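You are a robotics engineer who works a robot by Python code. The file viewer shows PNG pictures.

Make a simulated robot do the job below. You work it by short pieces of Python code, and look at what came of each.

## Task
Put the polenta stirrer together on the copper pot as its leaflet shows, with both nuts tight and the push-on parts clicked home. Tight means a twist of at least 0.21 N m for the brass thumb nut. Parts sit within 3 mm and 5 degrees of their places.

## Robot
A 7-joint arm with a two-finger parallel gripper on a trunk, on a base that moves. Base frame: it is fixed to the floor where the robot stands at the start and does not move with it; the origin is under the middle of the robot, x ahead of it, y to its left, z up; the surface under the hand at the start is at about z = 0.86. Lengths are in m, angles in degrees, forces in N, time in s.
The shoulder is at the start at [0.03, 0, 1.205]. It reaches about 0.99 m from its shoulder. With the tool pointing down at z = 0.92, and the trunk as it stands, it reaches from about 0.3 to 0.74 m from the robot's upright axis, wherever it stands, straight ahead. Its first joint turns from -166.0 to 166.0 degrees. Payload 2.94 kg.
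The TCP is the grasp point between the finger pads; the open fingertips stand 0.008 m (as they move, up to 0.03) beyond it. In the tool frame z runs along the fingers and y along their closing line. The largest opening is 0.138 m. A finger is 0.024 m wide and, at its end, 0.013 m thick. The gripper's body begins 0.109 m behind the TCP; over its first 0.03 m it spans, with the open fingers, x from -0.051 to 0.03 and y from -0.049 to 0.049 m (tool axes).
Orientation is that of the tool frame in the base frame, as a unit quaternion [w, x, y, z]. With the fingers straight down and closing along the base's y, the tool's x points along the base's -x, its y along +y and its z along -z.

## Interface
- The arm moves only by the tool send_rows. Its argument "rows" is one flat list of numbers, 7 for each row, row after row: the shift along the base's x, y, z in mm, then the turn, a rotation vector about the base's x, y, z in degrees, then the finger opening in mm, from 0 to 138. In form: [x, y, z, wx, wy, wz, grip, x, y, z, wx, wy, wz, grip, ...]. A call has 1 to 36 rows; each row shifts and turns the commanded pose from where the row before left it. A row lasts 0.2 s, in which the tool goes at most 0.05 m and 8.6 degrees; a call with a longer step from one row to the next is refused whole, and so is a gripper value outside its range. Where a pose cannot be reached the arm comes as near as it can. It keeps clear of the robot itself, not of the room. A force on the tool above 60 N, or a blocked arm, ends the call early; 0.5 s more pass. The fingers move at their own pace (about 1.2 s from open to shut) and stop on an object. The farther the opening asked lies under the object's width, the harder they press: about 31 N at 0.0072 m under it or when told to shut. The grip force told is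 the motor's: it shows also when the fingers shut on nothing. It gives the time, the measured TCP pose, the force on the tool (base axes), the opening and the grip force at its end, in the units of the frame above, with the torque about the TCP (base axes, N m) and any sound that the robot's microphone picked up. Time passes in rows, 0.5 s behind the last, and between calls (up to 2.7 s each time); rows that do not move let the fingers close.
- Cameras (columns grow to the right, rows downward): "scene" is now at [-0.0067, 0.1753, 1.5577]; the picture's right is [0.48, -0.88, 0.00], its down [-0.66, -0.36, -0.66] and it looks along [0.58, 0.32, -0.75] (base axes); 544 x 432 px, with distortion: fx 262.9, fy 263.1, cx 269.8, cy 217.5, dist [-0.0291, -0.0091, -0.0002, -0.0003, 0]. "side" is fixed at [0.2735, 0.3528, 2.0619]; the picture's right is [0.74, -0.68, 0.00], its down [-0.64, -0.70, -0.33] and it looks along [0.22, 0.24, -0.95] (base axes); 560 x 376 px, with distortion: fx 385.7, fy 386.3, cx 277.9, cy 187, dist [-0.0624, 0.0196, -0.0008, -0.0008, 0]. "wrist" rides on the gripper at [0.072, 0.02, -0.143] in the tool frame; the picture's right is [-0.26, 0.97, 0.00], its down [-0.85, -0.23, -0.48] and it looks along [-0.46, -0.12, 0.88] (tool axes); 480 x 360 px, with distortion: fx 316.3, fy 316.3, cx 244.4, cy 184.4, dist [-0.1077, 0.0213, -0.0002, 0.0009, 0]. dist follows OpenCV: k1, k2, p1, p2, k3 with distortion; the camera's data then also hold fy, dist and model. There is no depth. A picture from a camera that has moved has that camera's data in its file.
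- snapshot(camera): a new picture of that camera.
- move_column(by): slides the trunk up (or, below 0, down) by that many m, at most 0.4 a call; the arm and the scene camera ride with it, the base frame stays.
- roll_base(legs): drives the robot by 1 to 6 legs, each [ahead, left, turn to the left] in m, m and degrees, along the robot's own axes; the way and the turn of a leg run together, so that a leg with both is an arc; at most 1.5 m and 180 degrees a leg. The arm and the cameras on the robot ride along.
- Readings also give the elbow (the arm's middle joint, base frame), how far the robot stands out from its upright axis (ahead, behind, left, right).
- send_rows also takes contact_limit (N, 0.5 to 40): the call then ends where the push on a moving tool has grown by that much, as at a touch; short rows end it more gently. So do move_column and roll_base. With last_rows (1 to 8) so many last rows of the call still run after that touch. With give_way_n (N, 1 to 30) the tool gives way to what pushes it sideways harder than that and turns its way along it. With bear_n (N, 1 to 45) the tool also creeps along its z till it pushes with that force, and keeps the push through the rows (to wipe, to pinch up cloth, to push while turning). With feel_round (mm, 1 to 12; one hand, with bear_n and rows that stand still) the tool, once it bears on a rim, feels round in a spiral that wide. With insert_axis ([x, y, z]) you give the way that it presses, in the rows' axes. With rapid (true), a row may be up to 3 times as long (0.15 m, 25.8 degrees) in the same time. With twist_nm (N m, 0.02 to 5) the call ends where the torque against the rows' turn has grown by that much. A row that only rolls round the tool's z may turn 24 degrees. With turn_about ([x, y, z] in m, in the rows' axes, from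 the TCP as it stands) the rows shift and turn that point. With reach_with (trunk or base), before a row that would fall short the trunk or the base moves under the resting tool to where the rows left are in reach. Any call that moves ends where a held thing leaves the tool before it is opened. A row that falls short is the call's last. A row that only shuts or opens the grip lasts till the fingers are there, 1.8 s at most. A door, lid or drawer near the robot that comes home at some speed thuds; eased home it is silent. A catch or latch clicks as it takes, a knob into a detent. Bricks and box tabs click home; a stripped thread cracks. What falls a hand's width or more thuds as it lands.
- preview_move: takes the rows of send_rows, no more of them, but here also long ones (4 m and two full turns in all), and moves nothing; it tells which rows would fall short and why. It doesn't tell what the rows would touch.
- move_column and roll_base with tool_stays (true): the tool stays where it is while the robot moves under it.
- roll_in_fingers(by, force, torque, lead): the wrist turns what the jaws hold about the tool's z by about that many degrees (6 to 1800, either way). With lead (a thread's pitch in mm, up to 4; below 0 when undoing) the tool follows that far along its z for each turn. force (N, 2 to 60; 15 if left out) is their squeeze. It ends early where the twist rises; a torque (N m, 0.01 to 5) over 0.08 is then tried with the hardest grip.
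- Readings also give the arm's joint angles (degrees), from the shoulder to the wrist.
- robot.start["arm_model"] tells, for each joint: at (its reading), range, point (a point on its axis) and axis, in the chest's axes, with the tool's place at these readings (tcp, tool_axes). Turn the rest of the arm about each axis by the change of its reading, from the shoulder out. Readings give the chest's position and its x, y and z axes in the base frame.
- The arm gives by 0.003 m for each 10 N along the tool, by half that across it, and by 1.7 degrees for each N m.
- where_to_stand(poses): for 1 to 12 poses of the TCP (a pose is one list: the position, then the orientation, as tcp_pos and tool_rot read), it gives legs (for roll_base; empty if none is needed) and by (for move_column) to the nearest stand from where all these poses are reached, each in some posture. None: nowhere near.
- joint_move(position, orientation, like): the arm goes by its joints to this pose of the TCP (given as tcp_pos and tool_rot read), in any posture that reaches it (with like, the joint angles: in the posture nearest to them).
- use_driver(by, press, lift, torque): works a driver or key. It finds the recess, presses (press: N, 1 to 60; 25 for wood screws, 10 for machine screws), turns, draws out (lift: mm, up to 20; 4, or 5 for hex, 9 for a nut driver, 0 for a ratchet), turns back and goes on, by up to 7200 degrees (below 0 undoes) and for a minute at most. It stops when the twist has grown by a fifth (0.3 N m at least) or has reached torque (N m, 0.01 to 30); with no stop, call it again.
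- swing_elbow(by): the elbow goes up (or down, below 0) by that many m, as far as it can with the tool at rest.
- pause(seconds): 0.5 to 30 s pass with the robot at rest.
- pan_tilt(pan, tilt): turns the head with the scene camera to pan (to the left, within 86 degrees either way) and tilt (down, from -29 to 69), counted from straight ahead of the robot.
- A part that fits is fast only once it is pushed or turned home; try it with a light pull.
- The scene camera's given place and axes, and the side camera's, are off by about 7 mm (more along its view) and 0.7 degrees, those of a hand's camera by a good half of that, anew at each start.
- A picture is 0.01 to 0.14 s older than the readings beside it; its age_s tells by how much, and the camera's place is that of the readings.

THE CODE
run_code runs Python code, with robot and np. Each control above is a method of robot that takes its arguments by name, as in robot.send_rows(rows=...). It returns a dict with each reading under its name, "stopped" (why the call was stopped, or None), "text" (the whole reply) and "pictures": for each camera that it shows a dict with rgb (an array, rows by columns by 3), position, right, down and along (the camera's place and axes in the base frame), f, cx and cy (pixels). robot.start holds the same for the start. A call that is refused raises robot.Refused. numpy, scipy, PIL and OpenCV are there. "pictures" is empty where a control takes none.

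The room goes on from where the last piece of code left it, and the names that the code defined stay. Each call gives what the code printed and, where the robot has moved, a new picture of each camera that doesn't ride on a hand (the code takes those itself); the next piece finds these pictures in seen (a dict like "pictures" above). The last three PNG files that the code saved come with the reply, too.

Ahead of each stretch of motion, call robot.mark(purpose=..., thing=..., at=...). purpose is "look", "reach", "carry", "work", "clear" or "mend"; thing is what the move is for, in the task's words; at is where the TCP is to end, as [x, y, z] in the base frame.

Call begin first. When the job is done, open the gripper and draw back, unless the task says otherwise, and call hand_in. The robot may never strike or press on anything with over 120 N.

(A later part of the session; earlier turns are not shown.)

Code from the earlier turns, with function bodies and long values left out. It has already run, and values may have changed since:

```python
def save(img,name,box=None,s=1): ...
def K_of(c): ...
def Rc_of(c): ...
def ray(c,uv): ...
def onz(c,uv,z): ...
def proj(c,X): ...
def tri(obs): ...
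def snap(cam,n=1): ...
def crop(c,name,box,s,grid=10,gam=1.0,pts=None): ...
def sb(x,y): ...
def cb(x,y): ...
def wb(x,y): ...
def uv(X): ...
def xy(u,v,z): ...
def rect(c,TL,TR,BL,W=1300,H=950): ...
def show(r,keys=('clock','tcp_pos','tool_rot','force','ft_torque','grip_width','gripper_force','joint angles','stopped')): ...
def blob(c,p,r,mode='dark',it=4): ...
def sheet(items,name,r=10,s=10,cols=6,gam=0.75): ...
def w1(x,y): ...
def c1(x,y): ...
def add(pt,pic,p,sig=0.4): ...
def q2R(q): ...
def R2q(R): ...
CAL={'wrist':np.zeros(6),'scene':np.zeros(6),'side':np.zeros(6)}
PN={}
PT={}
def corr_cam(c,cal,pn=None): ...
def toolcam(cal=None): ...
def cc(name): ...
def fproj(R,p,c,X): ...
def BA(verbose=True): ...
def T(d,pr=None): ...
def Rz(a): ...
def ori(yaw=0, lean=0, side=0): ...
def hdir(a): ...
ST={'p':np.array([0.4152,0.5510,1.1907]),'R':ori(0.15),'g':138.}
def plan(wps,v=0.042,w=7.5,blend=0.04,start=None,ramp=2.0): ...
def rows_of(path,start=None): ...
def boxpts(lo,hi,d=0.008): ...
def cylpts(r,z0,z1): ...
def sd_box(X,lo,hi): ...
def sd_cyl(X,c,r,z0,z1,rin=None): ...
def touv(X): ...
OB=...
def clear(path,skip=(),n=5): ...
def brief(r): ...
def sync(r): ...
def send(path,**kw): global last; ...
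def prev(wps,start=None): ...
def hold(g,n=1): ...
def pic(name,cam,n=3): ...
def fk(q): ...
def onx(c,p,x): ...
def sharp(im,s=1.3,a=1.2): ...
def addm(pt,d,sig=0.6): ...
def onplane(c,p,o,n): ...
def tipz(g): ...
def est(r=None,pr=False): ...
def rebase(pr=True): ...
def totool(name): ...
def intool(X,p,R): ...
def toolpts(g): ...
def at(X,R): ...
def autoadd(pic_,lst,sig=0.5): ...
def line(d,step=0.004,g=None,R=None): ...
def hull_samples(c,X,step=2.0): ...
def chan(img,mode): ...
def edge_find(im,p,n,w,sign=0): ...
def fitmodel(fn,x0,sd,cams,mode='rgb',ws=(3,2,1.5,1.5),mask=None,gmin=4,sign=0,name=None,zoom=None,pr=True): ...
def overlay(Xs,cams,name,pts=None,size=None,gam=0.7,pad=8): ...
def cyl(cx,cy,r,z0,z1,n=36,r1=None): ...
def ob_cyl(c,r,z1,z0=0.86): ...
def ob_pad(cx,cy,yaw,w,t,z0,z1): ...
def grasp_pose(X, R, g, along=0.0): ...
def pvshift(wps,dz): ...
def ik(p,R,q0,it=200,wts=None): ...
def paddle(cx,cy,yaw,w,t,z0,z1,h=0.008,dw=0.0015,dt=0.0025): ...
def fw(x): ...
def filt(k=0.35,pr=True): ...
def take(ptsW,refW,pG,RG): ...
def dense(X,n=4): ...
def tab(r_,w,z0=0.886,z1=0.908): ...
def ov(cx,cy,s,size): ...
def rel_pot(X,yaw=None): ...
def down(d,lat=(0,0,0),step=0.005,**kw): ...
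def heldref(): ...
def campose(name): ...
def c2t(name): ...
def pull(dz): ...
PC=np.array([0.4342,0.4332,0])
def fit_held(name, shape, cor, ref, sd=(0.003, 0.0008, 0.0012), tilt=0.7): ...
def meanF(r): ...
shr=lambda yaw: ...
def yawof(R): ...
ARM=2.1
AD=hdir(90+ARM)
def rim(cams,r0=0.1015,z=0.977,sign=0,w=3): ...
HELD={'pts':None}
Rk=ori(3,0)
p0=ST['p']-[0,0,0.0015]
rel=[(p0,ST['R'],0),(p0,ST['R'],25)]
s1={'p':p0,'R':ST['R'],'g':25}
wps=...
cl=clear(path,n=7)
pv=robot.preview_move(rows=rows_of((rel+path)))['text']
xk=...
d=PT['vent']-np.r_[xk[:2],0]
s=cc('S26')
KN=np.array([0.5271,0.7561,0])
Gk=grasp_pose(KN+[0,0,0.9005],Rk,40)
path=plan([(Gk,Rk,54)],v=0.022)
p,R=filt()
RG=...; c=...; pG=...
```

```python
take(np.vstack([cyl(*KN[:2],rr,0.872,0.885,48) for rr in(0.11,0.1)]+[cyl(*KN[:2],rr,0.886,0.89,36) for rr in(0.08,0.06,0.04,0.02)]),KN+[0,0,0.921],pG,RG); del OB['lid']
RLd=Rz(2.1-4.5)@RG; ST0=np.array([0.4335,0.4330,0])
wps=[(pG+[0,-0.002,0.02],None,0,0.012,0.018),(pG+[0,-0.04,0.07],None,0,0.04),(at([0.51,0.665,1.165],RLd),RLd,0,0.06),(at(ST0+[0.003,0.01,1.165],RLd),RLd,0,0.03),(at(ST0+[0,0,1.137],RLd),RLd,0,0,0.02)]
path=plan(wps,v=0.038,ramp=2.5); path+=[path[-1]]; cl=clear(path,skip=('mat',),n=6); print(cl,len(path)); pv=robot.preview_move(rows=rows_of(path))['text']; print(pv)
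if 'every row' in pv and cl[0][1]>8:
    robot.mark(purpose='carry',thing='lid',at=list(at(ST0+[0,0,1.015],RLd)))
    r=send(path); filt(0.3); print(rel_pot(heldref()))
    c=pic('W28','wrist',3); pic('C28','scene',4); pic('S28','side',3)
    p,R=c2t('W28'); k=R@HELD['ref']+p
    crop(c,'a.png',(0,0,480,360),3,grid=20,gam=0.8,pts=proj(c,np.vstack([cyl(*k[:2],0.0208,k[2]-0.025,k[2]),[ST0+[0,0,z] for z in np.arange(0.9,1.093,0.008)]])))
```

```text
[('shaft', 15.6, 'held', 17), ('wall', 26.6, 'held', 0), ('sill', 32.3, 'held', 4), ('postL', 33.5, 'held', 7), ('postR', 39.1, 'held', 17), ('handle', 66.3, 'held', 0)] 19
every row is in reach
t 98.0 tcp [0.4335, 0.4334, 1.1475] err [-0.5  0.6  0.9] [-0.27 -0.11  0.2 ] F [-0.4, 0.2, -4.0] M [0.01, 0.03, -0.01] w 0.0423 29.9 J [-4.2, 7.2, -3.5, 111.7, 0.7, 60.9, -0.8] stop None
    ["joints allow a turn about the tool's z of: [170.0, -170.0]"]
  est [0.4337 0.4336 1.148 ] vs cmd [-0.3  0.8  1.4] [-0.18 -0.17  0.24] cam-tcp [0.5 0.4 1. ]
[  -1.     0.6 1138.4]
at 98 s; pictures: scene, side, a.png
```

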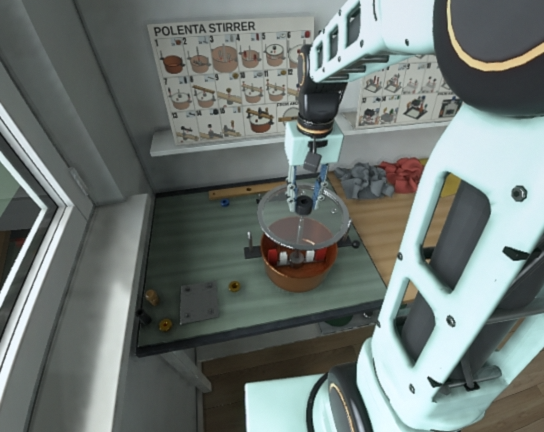

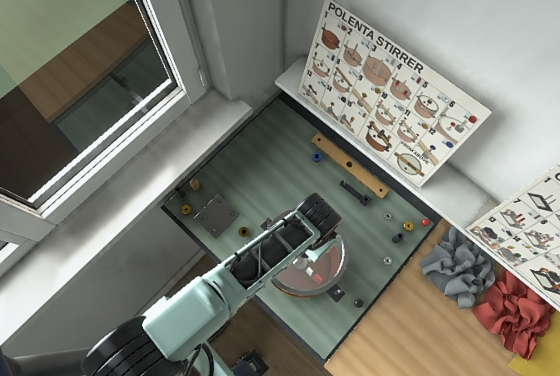

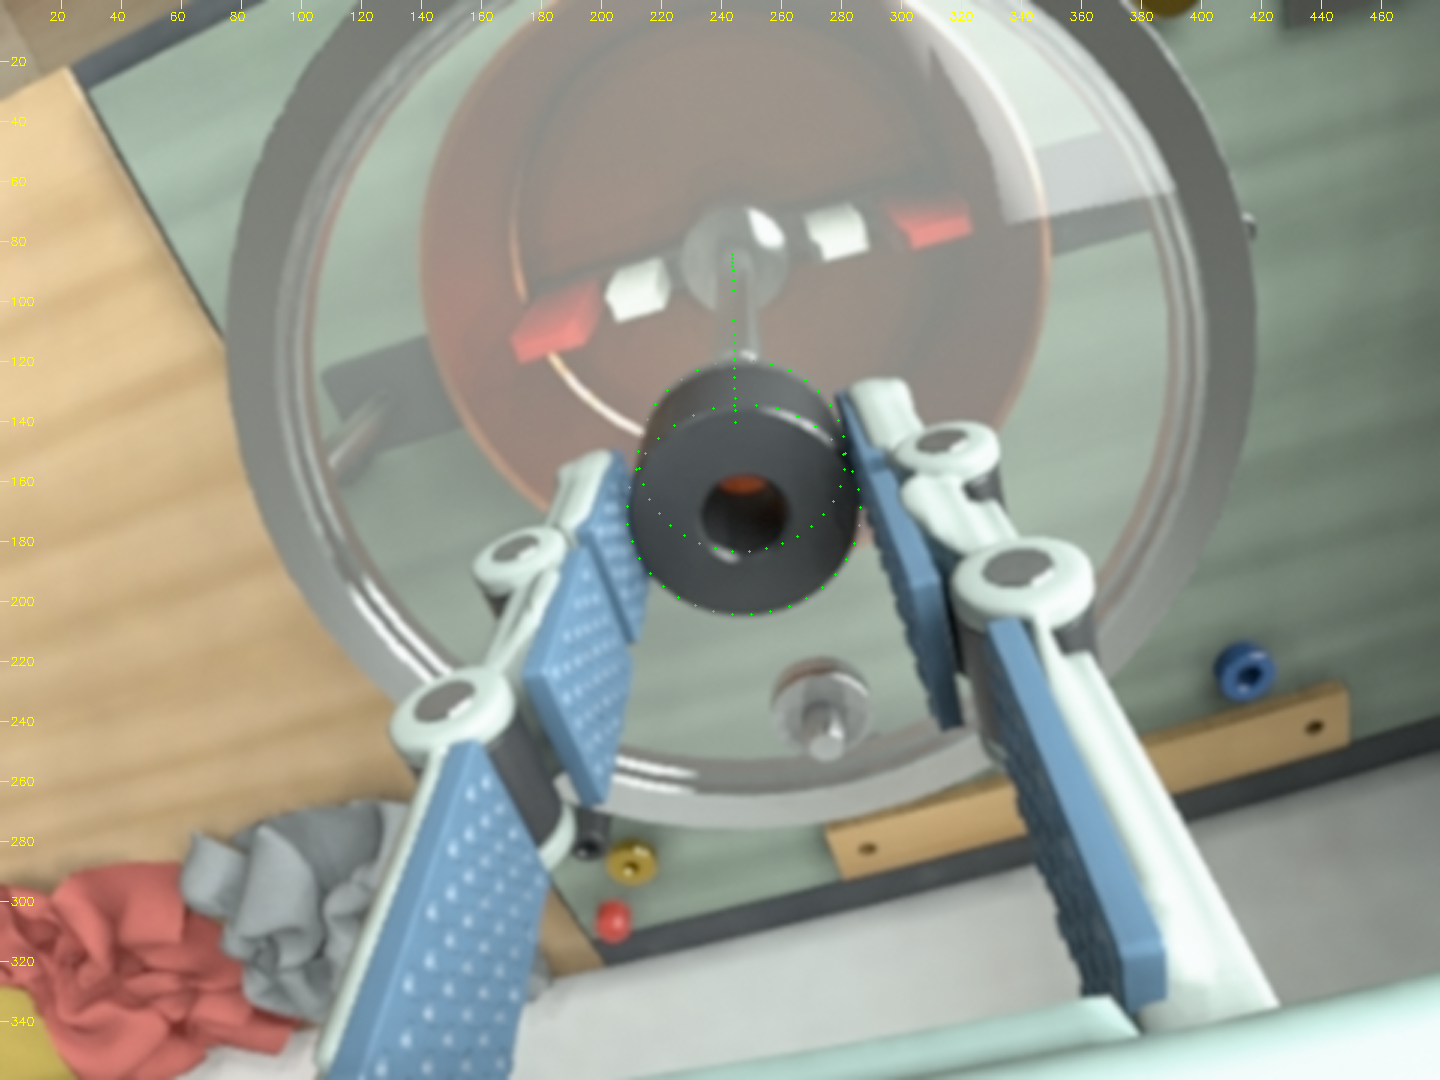

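```python
r=down(0.130,lat=[0.0008,0.0,0],step=0.005,contact_limit=9); print(rel_pot(heldref()))
c=pic('W29','wrist',3); pic('C29','scene',4)
crop(c,'a.png',(0,0,480,360),2.5,grid=20,gam=0.8); crop(cc('C29'),'b.png',(230,170,380,300),7,gam=0.8)
```

```text
t 104.0 tcp [0.4349, 0.4338, 1.0215] err [0.2 0.8 4.5] [-0.22 -0.06  0.13] F [-0.9, 0.6, -1.4] M [0.34, 0.01, 0.09] w 0.0423 30.7 J [-3.6, 18.7, -3.0, 120.4, 1.7, 40.8, -1.8] stop stopped in row 26: the force on the tool changed by as much as was asked; the commanded pose now lies on the row's line, as far along as the tool got
    ["joints allow a turn about the tool's z of: [230.0, -230.0]", "stopped in row 26: the force on the tool changed by as much as was asked; the commanded pose now lies on the row's line, as far along as the tool got"]
[  -0.9    0.9 1012.1]
at 104 s; pictures: scene, side, a.png, b.png
```

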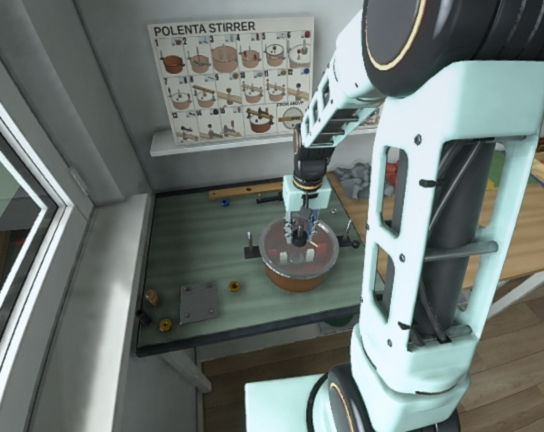

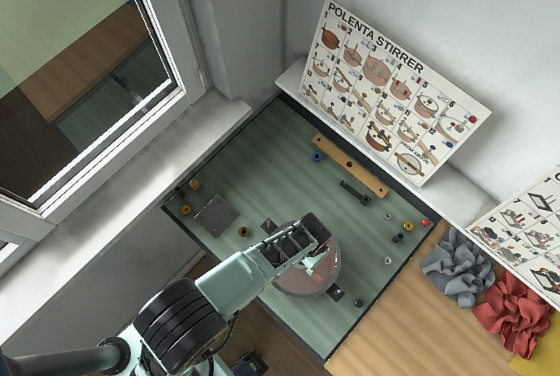

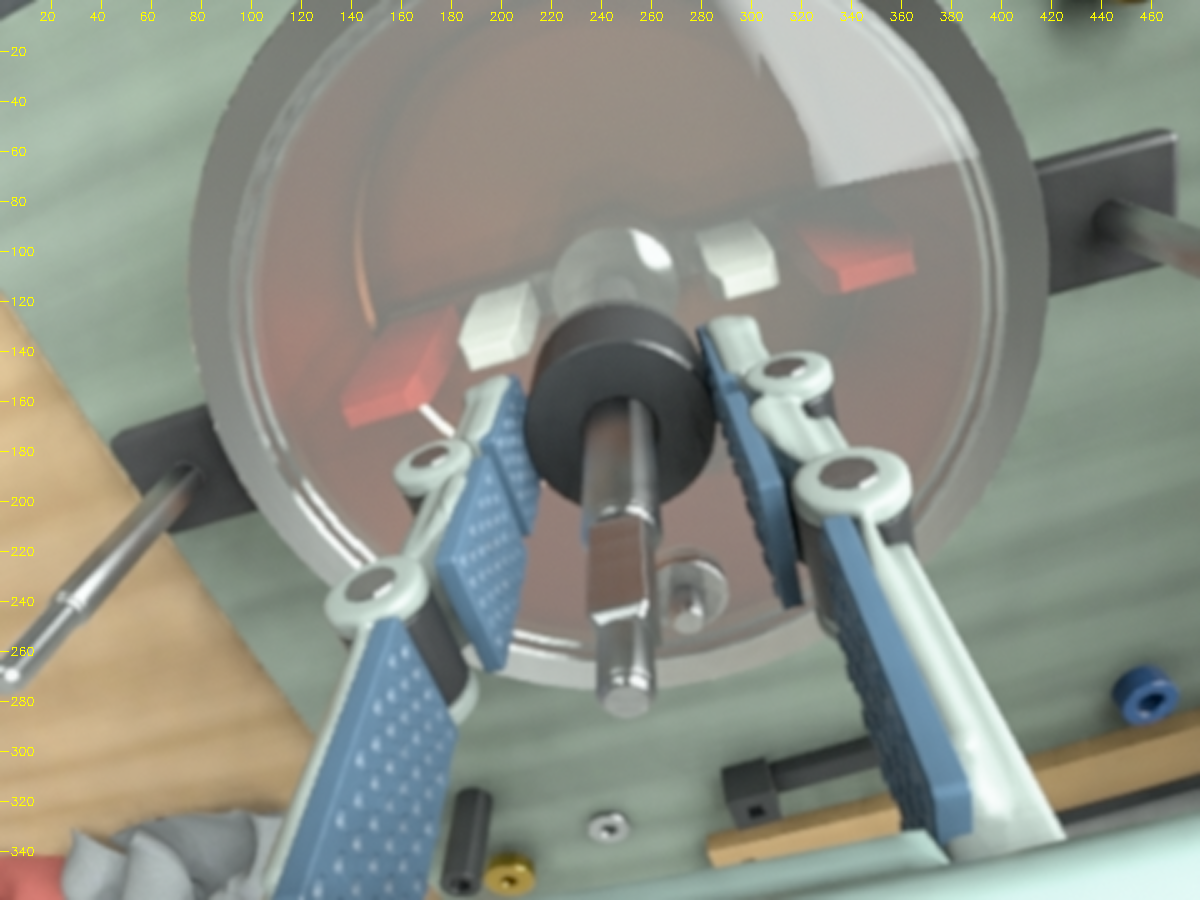

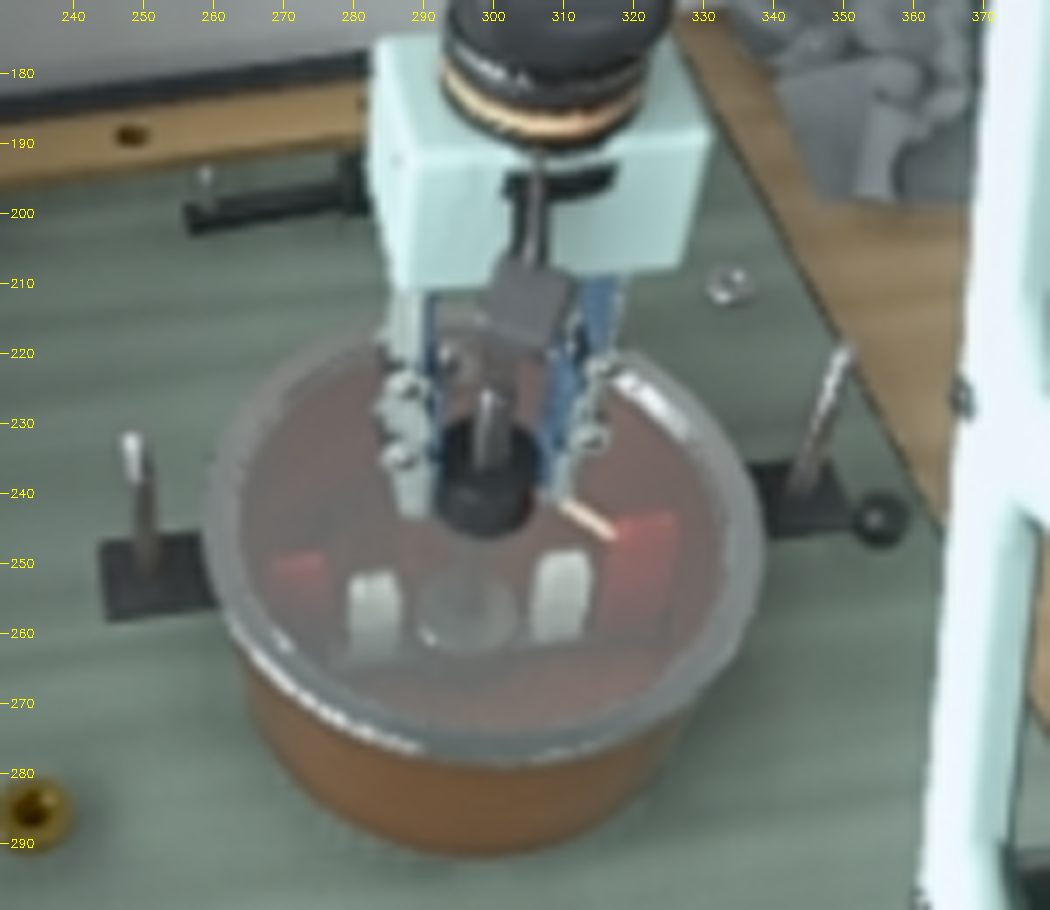

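```python
xc=fitmodel(lambda x:[np.vstack([cyl(x[0],x[1],x[2],0.872,x[3]-0.004),cyl(x[0],x[1],x[2]*0.7,x[3]-0.001,x[3])])],[0.813,0.2557,0.011,0.891],[.002,.002,.003,.004],[cc(k) for k in('W0','W1','W6','W28','S0','C2')],'red',ws=(2,1.5,1.2),sign=-1,name='a.png')
c=cc('W0'); print('cloth',[np.round(uv(onz(c,q,0.88)),3) for q in[(333,292),(325,262),(318,226),(310,305)]],'mat edge',[np.round(uv(onz(c,q,0.872)),3) for q in[(357,273),(349,283),(400,262)]])
c=cc('W29'); p,R=c2t('W29'); k=R@HELD['ref']+p; print('knob',k)
print('vent top',onz(c,(688/2.5-.5,618/2.5-.5),k[2]-0.921+0.9095),'shaft top',onz(c,(626/2.5-.5,700/2.5-.5),1.0925))
HELD={'pts':None}
OB['lid']=lambda X:np.minimum(np.minimum(sd_cyl(X,PC,0.111,0.96,0.979),sd_cyl(X,PC,0.08,0.96,0.987)),sd_cyl(X,PC,0.0208,0.96,1.013))
for k_ in('whL','whR','redL','redR'): OB.pop(k_,None)
OB['spR']=ob_cyl(PT['spR'],0.01,0.928); OB['nutR']=ob_cyl(PT['nutR'],0.016,0.889)
OB['cloth']=lambda X:sd_box(touv(X),[0.68,-0.1,0.85],[0.89,0.135,0.92])
RC=np.r_[xc[:2],0]
for yaw in(5,-5):
  for lean in(26,28,30,32):
    R=ori(yaw,lean); G=grasp_pose(RC+[0,0,0.880]+0.001*hdir(yaw),R,22); print(yaw,lean,clear([(G,R,g) for g in(22,38)],n=5))
```

```text
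fit [0.8149, 0.2562, 0.0097, 0.8909] n 100 mad px 0.23
cloth [array([0.882, 0.112, 0.88 ]), array([0.795, 0.115, 0.88 ]), array([0.707, 0.122, 0.88 ]), array([0.903, 0.058, 0.88 ])] mat edge [array([0.856, 0.169, 0.872]), array([0.878, 0.149, 0.872]), array([0.859, 0.256, 0.872])]
knob [0.4321 0.4343 1.0123]
vent top [0.4957 0.4369 1.0008] shaft top [0.43   0.4346 1.0925]
5 26 [('mat', 3.6, 'fing', 1), ('shelf', 5.8, 'wrist', 0), ('cloth', 10.3, 'fing', 1), ('nutR', 13.0, 'fing', 1), ('leaflet', 21.0, 'wrist', 0)]
5 28 [('mat', 3.3, 'fing', 1), ('cloth', 10.3, 'fing', 1), ('nutR', 11.9, 'fing', 1), ('shelf', 12.5, 'body', 0), ('leaflet', 31.1, 'wrist', 0)]
5 30 [('mat', 2.9, 'fing', 1), ('cloth', 10.3, 'fing', 1), ('nutR', 10.7, 'fing', 1), ('shelf', 14.5, 'body', 0), ('wall', 39.8, 'fing', 1)]
5 32 [('mat', 2.5, 'fing', 1), ('nutR', 9.5, 'fing', 0), ('cloth', 10.3, 'fing', 1), ('shelf', 17.2, 'body', 0), ('wall', 40.0, 'fing', 1)]
-5 26 [('mat', 3.6, 'fing', 1), ('shelf', 4.2, 'wrist', 0), ('cloth', 10.7, 'fing', 1), ('nutR', 16.1, 'fing', 1), ('leaflet', 20.0, 'wrist', 0)]
-5 28 [('mat', 3.3, 'fing', 1), ('cloth', 10.9, 'fing', 1), ('shelf', 11.8, 'wrist', 0), ('nutR', 14.9, 'fing', 1), ('leaflet', 29.3, 'wrist', 0)]
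-5 30 [('mat', 2.9, 'fing', 1), ('cloth', 11.1, 'fing', 1), ('nutR', 13.8, 'fing', 1), ('shelf', 14.5, 'body', 0), ('wall', 34.6, 'fing', 1)]
-5 32 [('mat', 2.5, 'fing', 1), ('cloth', 11.3, 'fing', 1), ('nutR', 12.6, 'fing', 1), ('shelf', 16.7, 'body', 0), ('wall', 34.8, 'fing', 1)]
at 104 s; pictures: a.png
```

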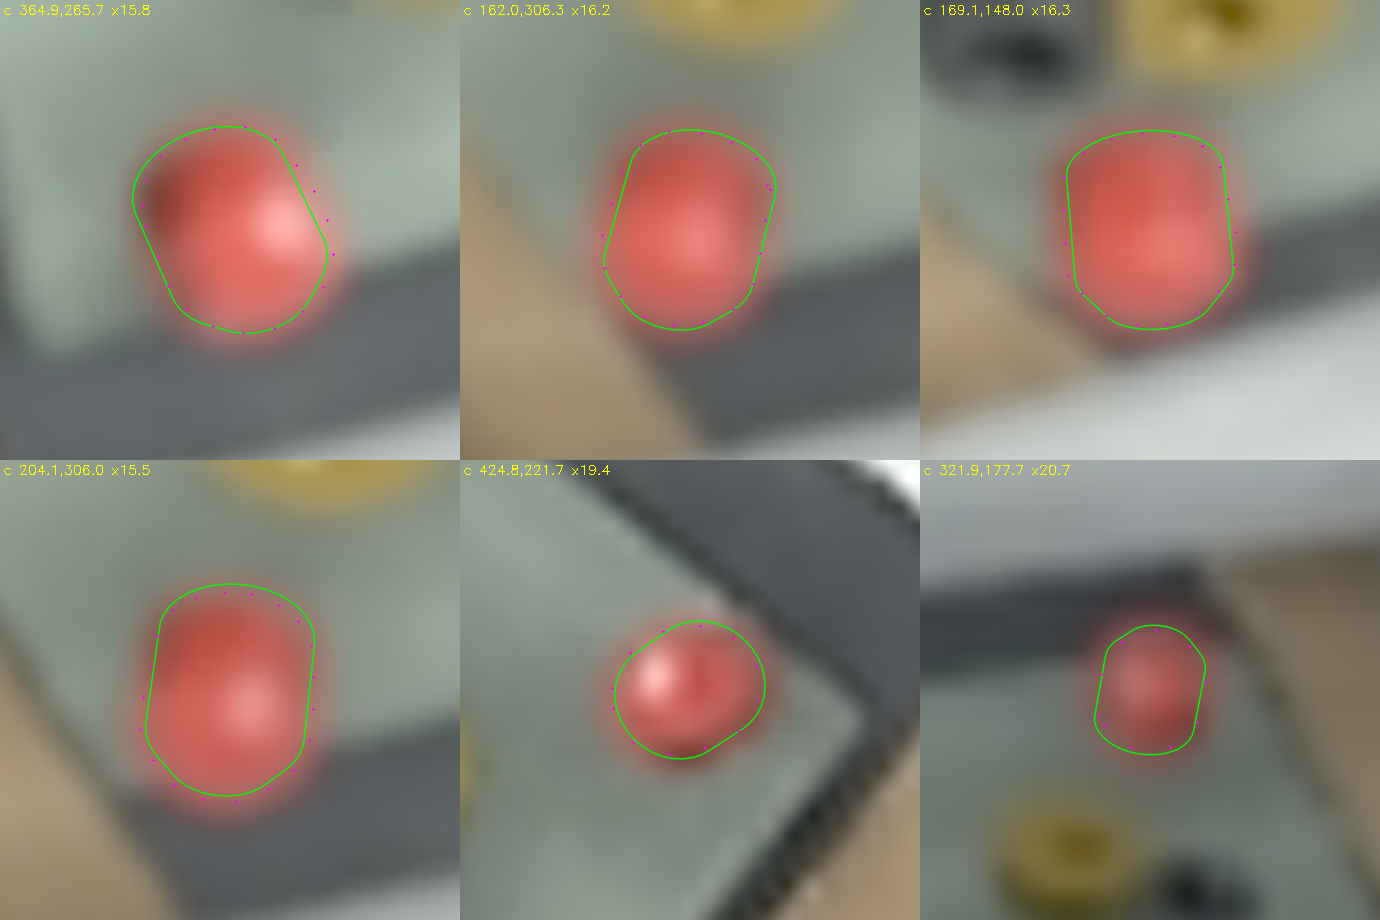

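```python
MAT=0.872
Rc_=ori(-5,29); Gc=grasp_pose(RC+[0,0,0.8805]+0.001*hdir(-5),Rc_,22)
rebase(False); p0=ST['p'].copy(); rel=[(p0,ST['R'],62)]; s1={'p':p0,'R':ST['R'],'g':62}
wps=[(p0+[0.003,0,0.05],None,62,0.025),(p0+[0.09,-0.01,0.09],ori(0,6),55,0.04),([0.68,0.30,1.06],ori(-5,24),40,0.05),(Gc-Rc_[:,2]*0.055,Rc_,38,0,0.03)]
path=plan(wps,start=s1); path+=[path[-1]]; cl=clear(path,n=7); print(cl,len(path))
pv=robot.preview_move(rows=rows_of(rel+path+[(Gc,Rc_,38)]))['text']; print(pv)
if 'every row' in pv and cl[0][1]>5:
    robot.mark(purpose='clear',thing='lid',at=list(wps[1][0])); send(rel)
    robot.mark(purpose='reach',thing='red cap',at=list(Gc))
    r=send(path); p,R=filt(0.5)
    c=pic('W30','wrist',3); pic('S30','side',4); pic('C30','scene',4)
    crop(c,'a.png',(0,0,480,360),3,grid=20,gam=0.9,pts=proj(c,cyl(*RC[:2],0.01,0.872,0.888,18)))
    crop(cc('S30'),'b.png',(255,210,350,305),10,gam=0.7)
```

```text
[('shelf', -4.0, 'body', 15), ('lid', 9.5, 'fing', 0), ('leaflet', 11.9, 'body', 14), ('shaft', 23.0, 'fing', 0), ('cloth', 25.7, 'fing', 15), ('nutR', 33.7, 'fing', 15), ('spR', 46.2, 'fing', 12)] 17
every row is in reach
at 104 s; pictures: scene, side
```

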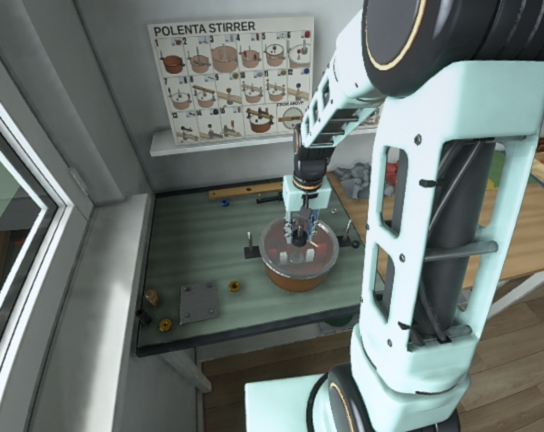

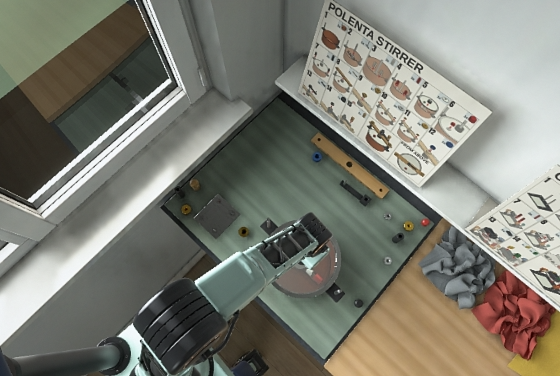

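```python
Rc_=ori(2,33); Gc=grasp_pose(RC+[0,0,0.8815]+0.001*hdir(2),Rc_,22)
preC=Gc-0.042*hdir(2)+[0,0,0.04]
wps=[(p0+[0.003,0,0.05],None,62,0.025),(p0+[0.09,-0.01,0.09],ori(0,6),55,0.04),([0.665,0.27,1.04],ori(2,29),40,0.05),(preC,Rc_,38,0,0.03)]
path=plan(wps,start=s1); path+=[path[-1]]; cl=clear(path,n=7); print(cl,len(path))
print(clear(plan([(Gc,Rc_,36)],start={'p':preC,'R':Rc_,'g':38},v=0.01)))
pv=robot.preview_move(rows=rows_of(rel+path+[(Gc,Rc_,38)]))['text']; print(pv)
if 'every row' in pv and cl[0][1]>8:
    robot.mark(purpose='clear',thing='lid',at=list(wps[1][0])); send(rel)
    robot.mark(purpose='reach',thing='red cap',at=list(Gc))
    r=send(path); p,R=filt(0.5)
    c=pic('W30','wrist',3); pic('S30','side',4); pic('C30','scene',4)
    crop(c,'a.png',(0,0,480,360),3,grid=20,gam=0.9,pts=proj(c,cyl(*RC[:2],0.01,0.872,0.888,18)))
    crop(cc('S30'),'b.png',(255,210,350,305),10,gam=0.7)
```

```text
[('lid', 9.5, 'fing', 0), ('cloth', 21.5, 'fing', 14), ('shaft', 23.2, 'fing', 0), ('nutR', 25.9, 'fing', 14), ('shelf', 26.8, 'body', 14), ('spR', 27.5, 'fing', 12), ('mat', 42.9, 'fing', 14)] 16
[('mat', 2.9, 'fing', 7), ('nutR', 6.9, 'fing', 3), ('cloth', 11.6, 'fing', 7), ('shelf', 15.6, 'body', 5), ('spR', 31.4, 'fing', 0)]
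every row is in reach
t 105.3 tcp [0.4335, 0.433, 1.0219] err [-0.2 -0.9  0.2] [-0.05 -0.01 -0.05] F [0.4, -0.1, -0.7] M [0.0, -0.02, 0.02] w 0.0611 0.1 J [-3.6, 18.8, -3.0, 120.4, 1.7, 40.6, -1.8] stop None
    ['mean force: [-0.05, 0.13, -0.28]', "joints allow a turn about the tool's z of: [230.0, -230.0]"]
t 108.5 tcp [0.7569, 0.2537, 0.9463] err [-0.8 -0.5 -0.3] [0.07 0.23 0.17] F [0.2, -0.4, -0.1] M [0.0, 0.01, -0.02] w 0.0383 0.1 J [21.5, 56.7, 7.6, 74.1, 15.3, 19.3, -34.4] stop None
    ["joints allow a turn about the tool's z of: [240.0, -190.0]"]
  est [0.7573 0.254  0.9469] vs cmd [-0.4 -0.2  0.3] [0.05 0.21 0.11] cam-tcp [0.7 0.7 1.2]
at 109 s; pictures: scene, side, a.png, b.png
```

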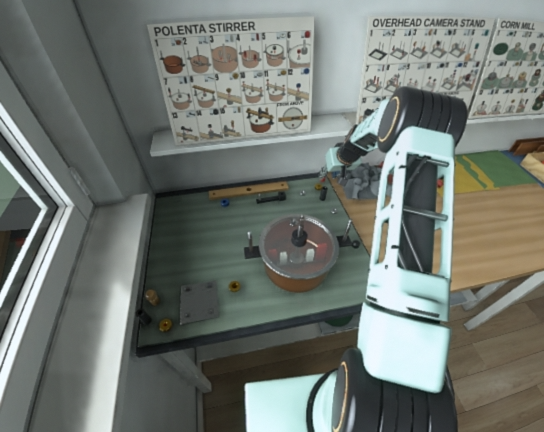

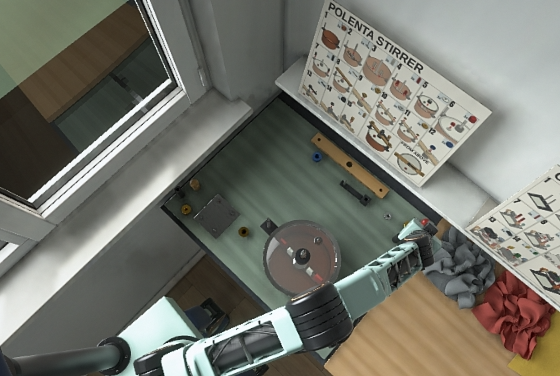

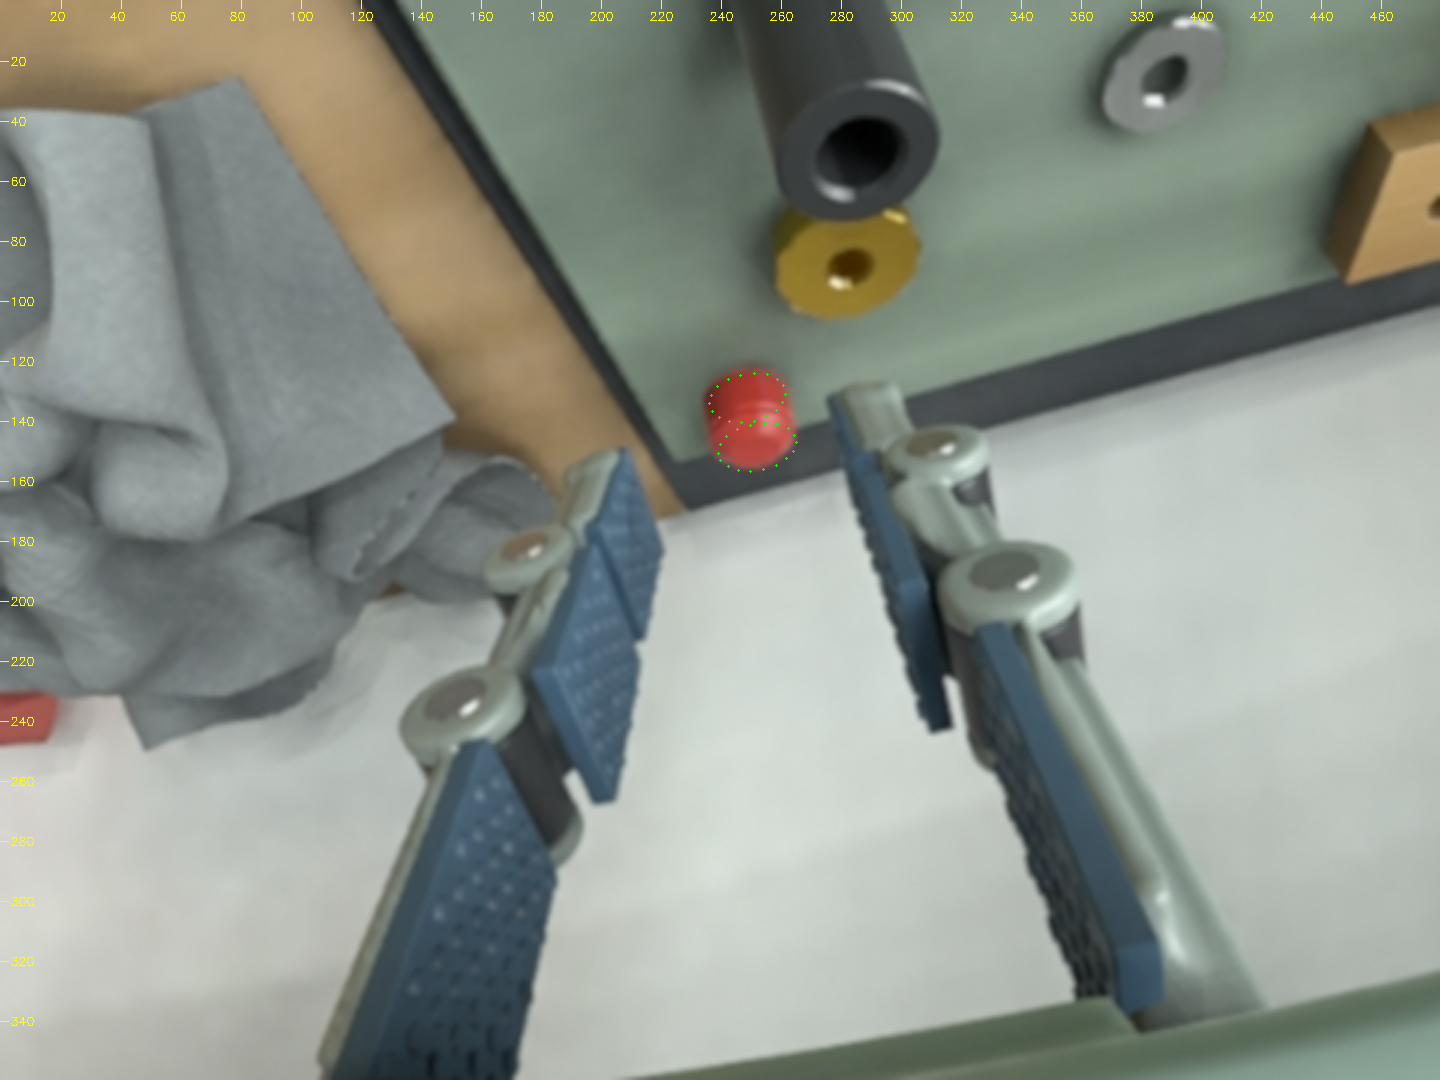

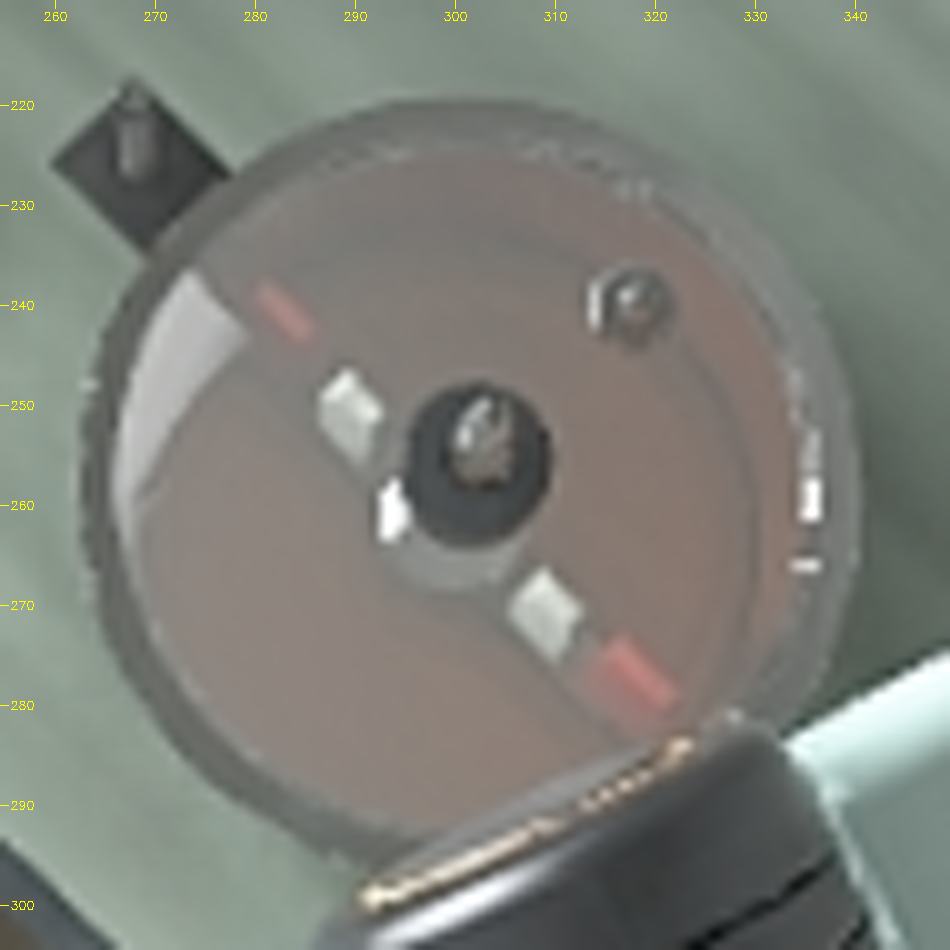

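```python
add('spR','W30',(286.8,50.0),0.8); add('wash2','W30',(387.3,25.2),0.8); add('red','W30',blob(c,(249.5,139),22,'red'),1.0)
addm('nutRtop',{'W30':(282.8,88.2),'W0':(379.4,244.8),'W1':(164.2,289.6),'W6':(173.5,134.8),'W28':(210.2,288.3),'S0':(408.3,225.5)},0.6)
addm('brRfar',{'W30':(448.5,94.3),'S0':(388.8,189.5),'W28':(281,292.3)},0.8)
it=autoadd('W28',[('hL','dark',0.007),('hR','dark',0.007),('red','red',0.017),('blue','blue',0.02)])
BA(False); print({k:np.round(PT[k],4) for k in('spR','wash2','red','nutRtop','brRfar','hR','pin')},np.round(CAL['wrist'][:3]*1e3,1),np.round(np.degrees(CAL['wrist'][3:]),2),{k:np.round(np.r_[v[:3]*1e3,np.degrees(v[3:])],2) for k,v in PN.items() if k in('W28','W30')})
c=cc('W30')
def capm(x): return [np.vstack([cyl(x[0],x[1],x[2],x[5],x[3]-x[4]),cyl(x[0],x[1],x[2]*0.68,x[3]-0.0005,x[3])])]
xc=fitmodel(capm,[0.814,0.2557,0.0105,0.891,0.004,0.872],[.002,.002,.003,.003,.002,.001],[c]+[cc(k) for k in('W0','W1','W6','W28','S0')],'red',ws=(2,1.5,1.2),sign=-1,name='b.png')
crop(c,'a.png',(225,0,425,165),6,gam=0.9)
```

```text
{'spR': array([0.7033, 0.2835, 0.9261]), 'wash2': array([0.7426, 0.3507, 0.876 ]), 'red': array([0.8133, 0.2558, 0.8807]), 'nutRtop': array([0.7633, 0.285 , 0.8861]), 'brRfar': array([0.8071, 0.4057, 0.8853]), 'hR': array([0.7865, 0.4245, 0.8848]), 'pin': array([0.434 , 0.4331, 0.9029])} [-1.7 -0.4  1. ] [ 0.08 -0.13  0.28] {'W28': array([-0.17, -0.1 , -0.41, -0.03,  0.06,  0.01]), 'W30': array([ 0.35,  0.01,  0.38, -0.01, -0.01,  0.01])}
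fit [0.8135, 0.2558, 0.0106, 0.8904, 0.0041, 0.8732] n 144 mad px 0.11
at 109 s; pictures: b.png, a.png
```

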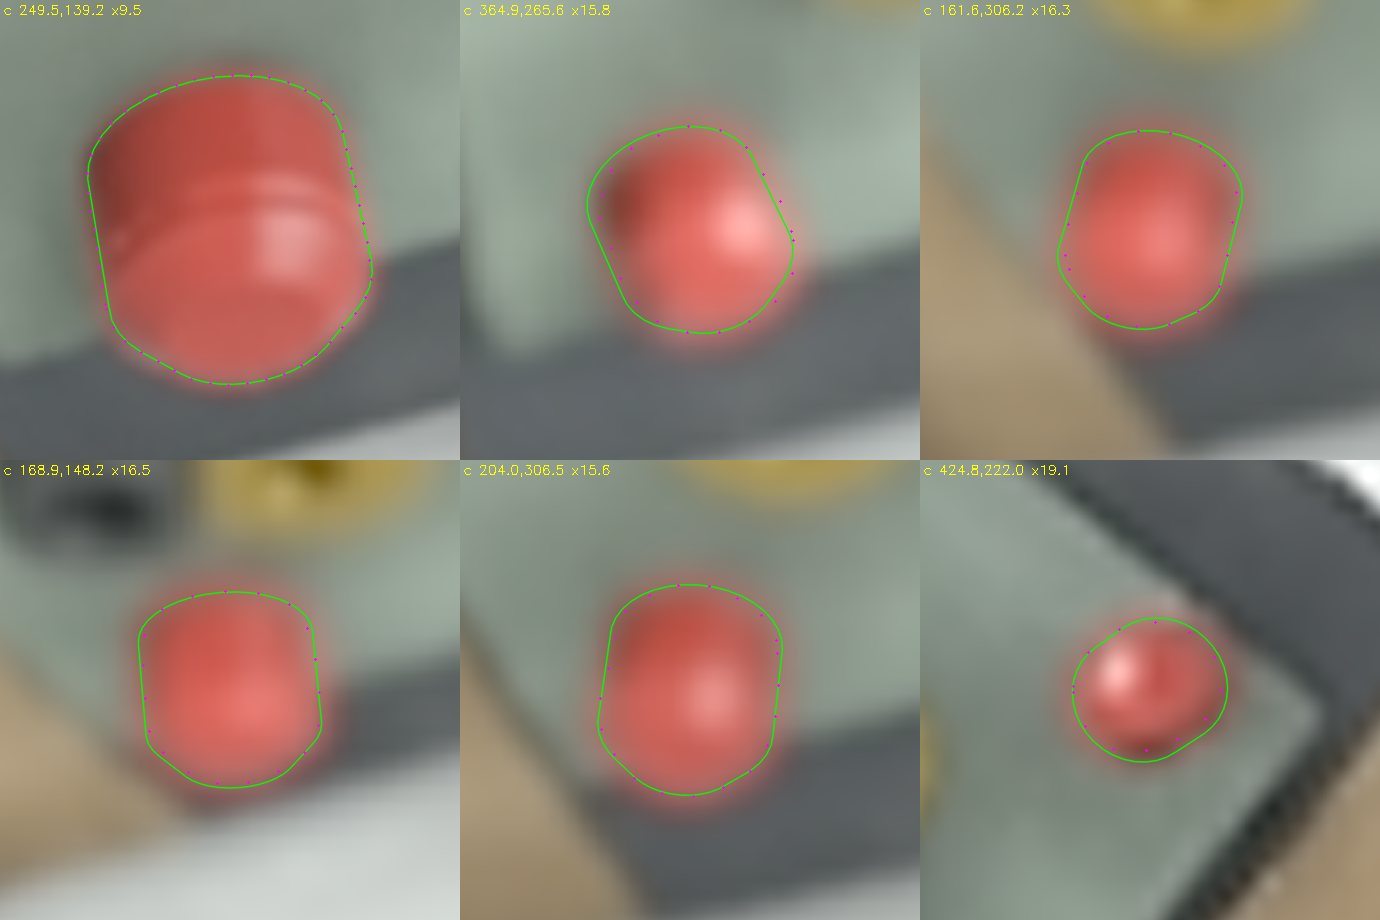

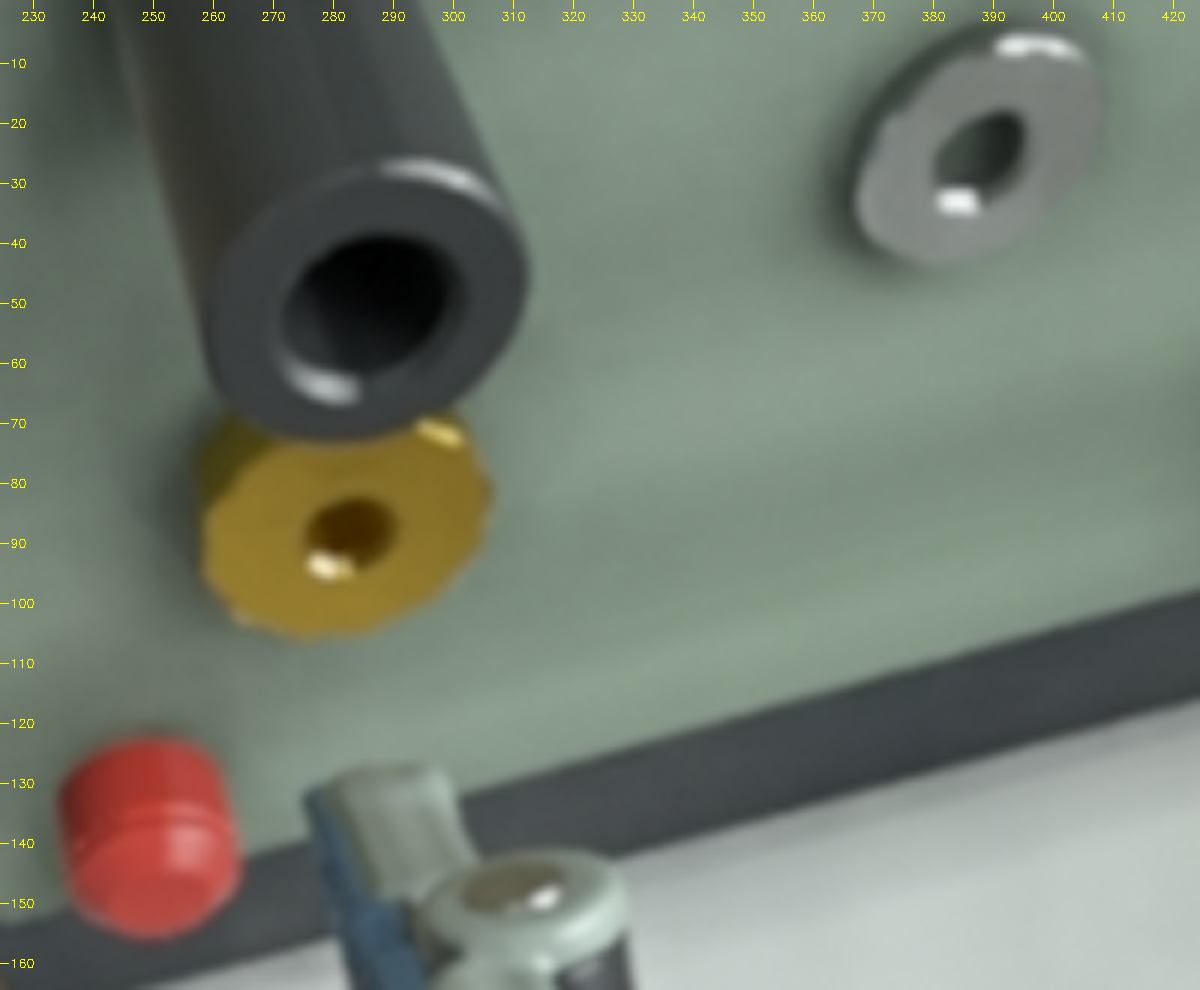

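```python
RC=np.array([0.8135,0.2558,0]); OB['nutR']=ob_cyl(PT['nutRtop'],0.016,0.887)
Gc=grasp_pose(RC+[0,0,0.8808]+0.002*hdir(2),Rc_,22)
path=plan([(Gc-0.008*hdir(2)+[0,0,0.014],Rc_,36,0.01),(Gc,Rc_,34,0,0.008)],v=0.016,ramp=1.5); cl=clear(path); print(cl,len(path))
r=send(path,contact_limit=6); p,R=filt(); print(intool(RC+[0,0,0.882],p,R))
c=pic('W31','wrist',3); overlay(capm([*RC[:2],0.0106,0.8904,0.0041,0.8725]),[c],'a.png',pad=40,size=800,gam=0.9)
```

```text
[('mat', 2.2, 'fing', 6), ('nutR', 11.8, 'fing', 2), ('cloth', 12.1, 'fing', 4), ('shelf', 13.7, 'body', 4), ('spR', 32.2, 'fing', 0)] 7
t 111.3 tcp [0.8007, 0.2537, 0.9047] err [ 1.5 -1.6 -1.2] [ 0.09  0.12 -0.3 ] F [-0.3, -0.3, 0.0] M [-0.01, 0.01, 0.0] w 0.034 0.1 J [18.4, 67.4, 5.3, 59.2, 14.8, 23.0, -31.7] stop None
    ["joints allow a turn about the tool's z of: [230.0, -180.0]"]
  est [0.8011 0.2533 0.9049] vs cmd [ 1.8 -2.  -1. ] [ 0.15  0.13 -0.27] cam-tcp [ 0.7 -0.8  0.3]
[[0.0019 0.0021 0.026 ]]
at 111 s; pictures: scene, side, a.png
```

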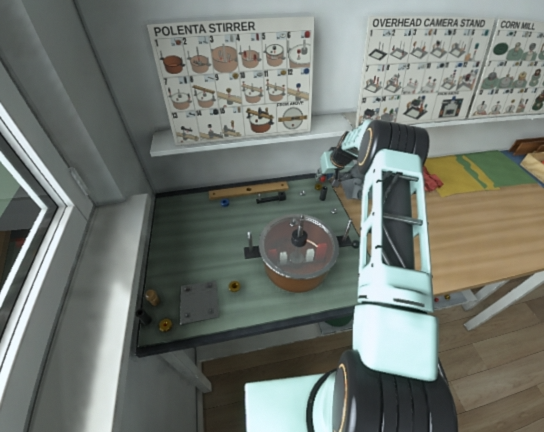

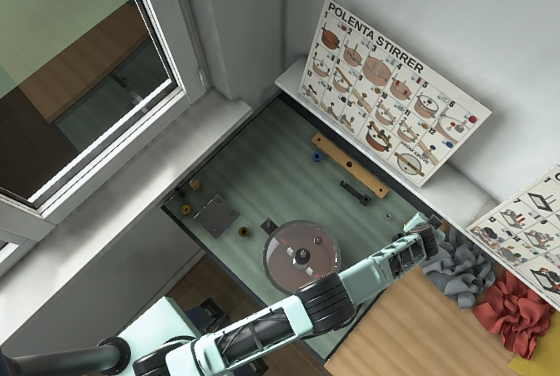

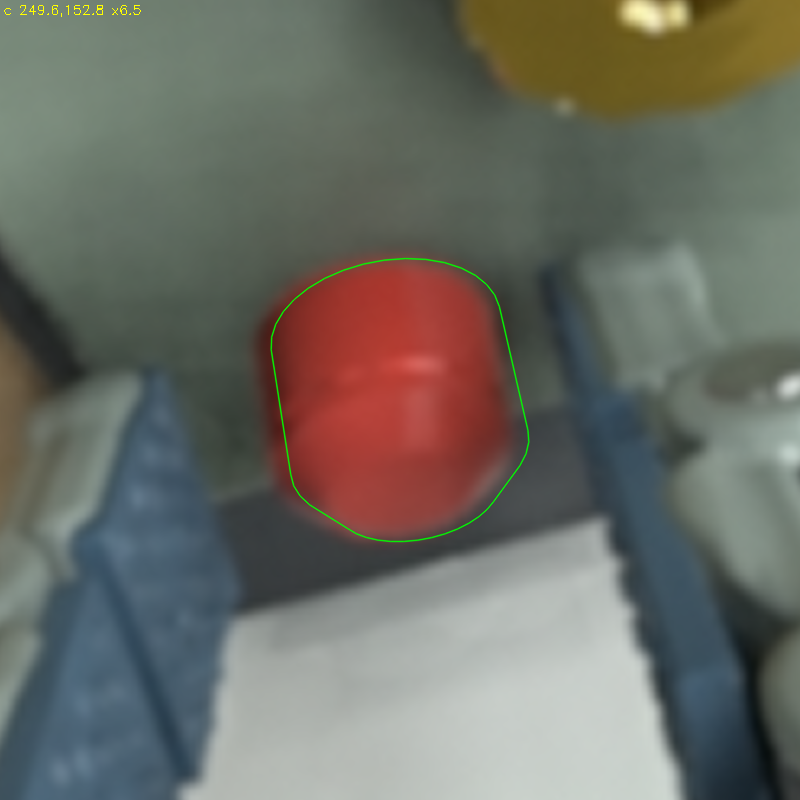

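```python
xx=fitmodel(lambda x:capm([x[0],x[1],0.0108,0.8904,0.0041,0.8725]),RC[:2],[.003,.003],[c],'red',sign=-1)
p,R=c2t('W31'); off=intool(np.r_[xx,0.882],p,R)[0]; print(off)
q=ST['p']+R[:,1]*off[1]*0.9
r=send([(q,ST['R'],29),(q,ST['R'],0)]); pG,RG=filt(); c=pic('W32','wrist',3)
p,R=c2t('W32'); x0=(R@np.array([off[0],0,off[2]])+p)
xx=fitmodel(lambda x:capm([x[0],x[1],0.0108,0.8904,0.0041,0.8725]),x0[:2],[.003,.003],[c],'red',sign=-1,name='a.png')
take(cyl(*xx,0.0108,0.8725,0.8905,16),np.r_[xx,0.8725],p,R); print(HELD['ref'],p[2])
```

```text
fit [0.8133, 0.2546] n 68 mad px 0.31
[0.0025 0.0011 0.0258]
t 112.0 tcp [0.8002, 0.2553, 0.9057] err [ 0.4 -0.3  0.2] [ 0.04  0.07 -0.21] F [-0.9, 0.8, -0.3] M [0.01, -0.02, 0.01] w 0.0213 30.5 J [18.3, 67.3, 5.3, 59.3, 14.8, 22.9, -31.6] stop None
    ["joints allow a turn about the tool's z of: [230.0, -180.0]"]
  est [0.8004 0.2549 0.9057] vs cmd [ 0.5 -0.6  0.2] [ 0.06  0.08 -0.17] cam-tcp [ 0.3 -0.7 -0. ]
fit [0.8135, 0.2549] n 68 mad px 0.34
[ 0.0071 -0.0002  0.0349] 0.9056385131315183
at 112 s; pictures: scene, side, a.png
```

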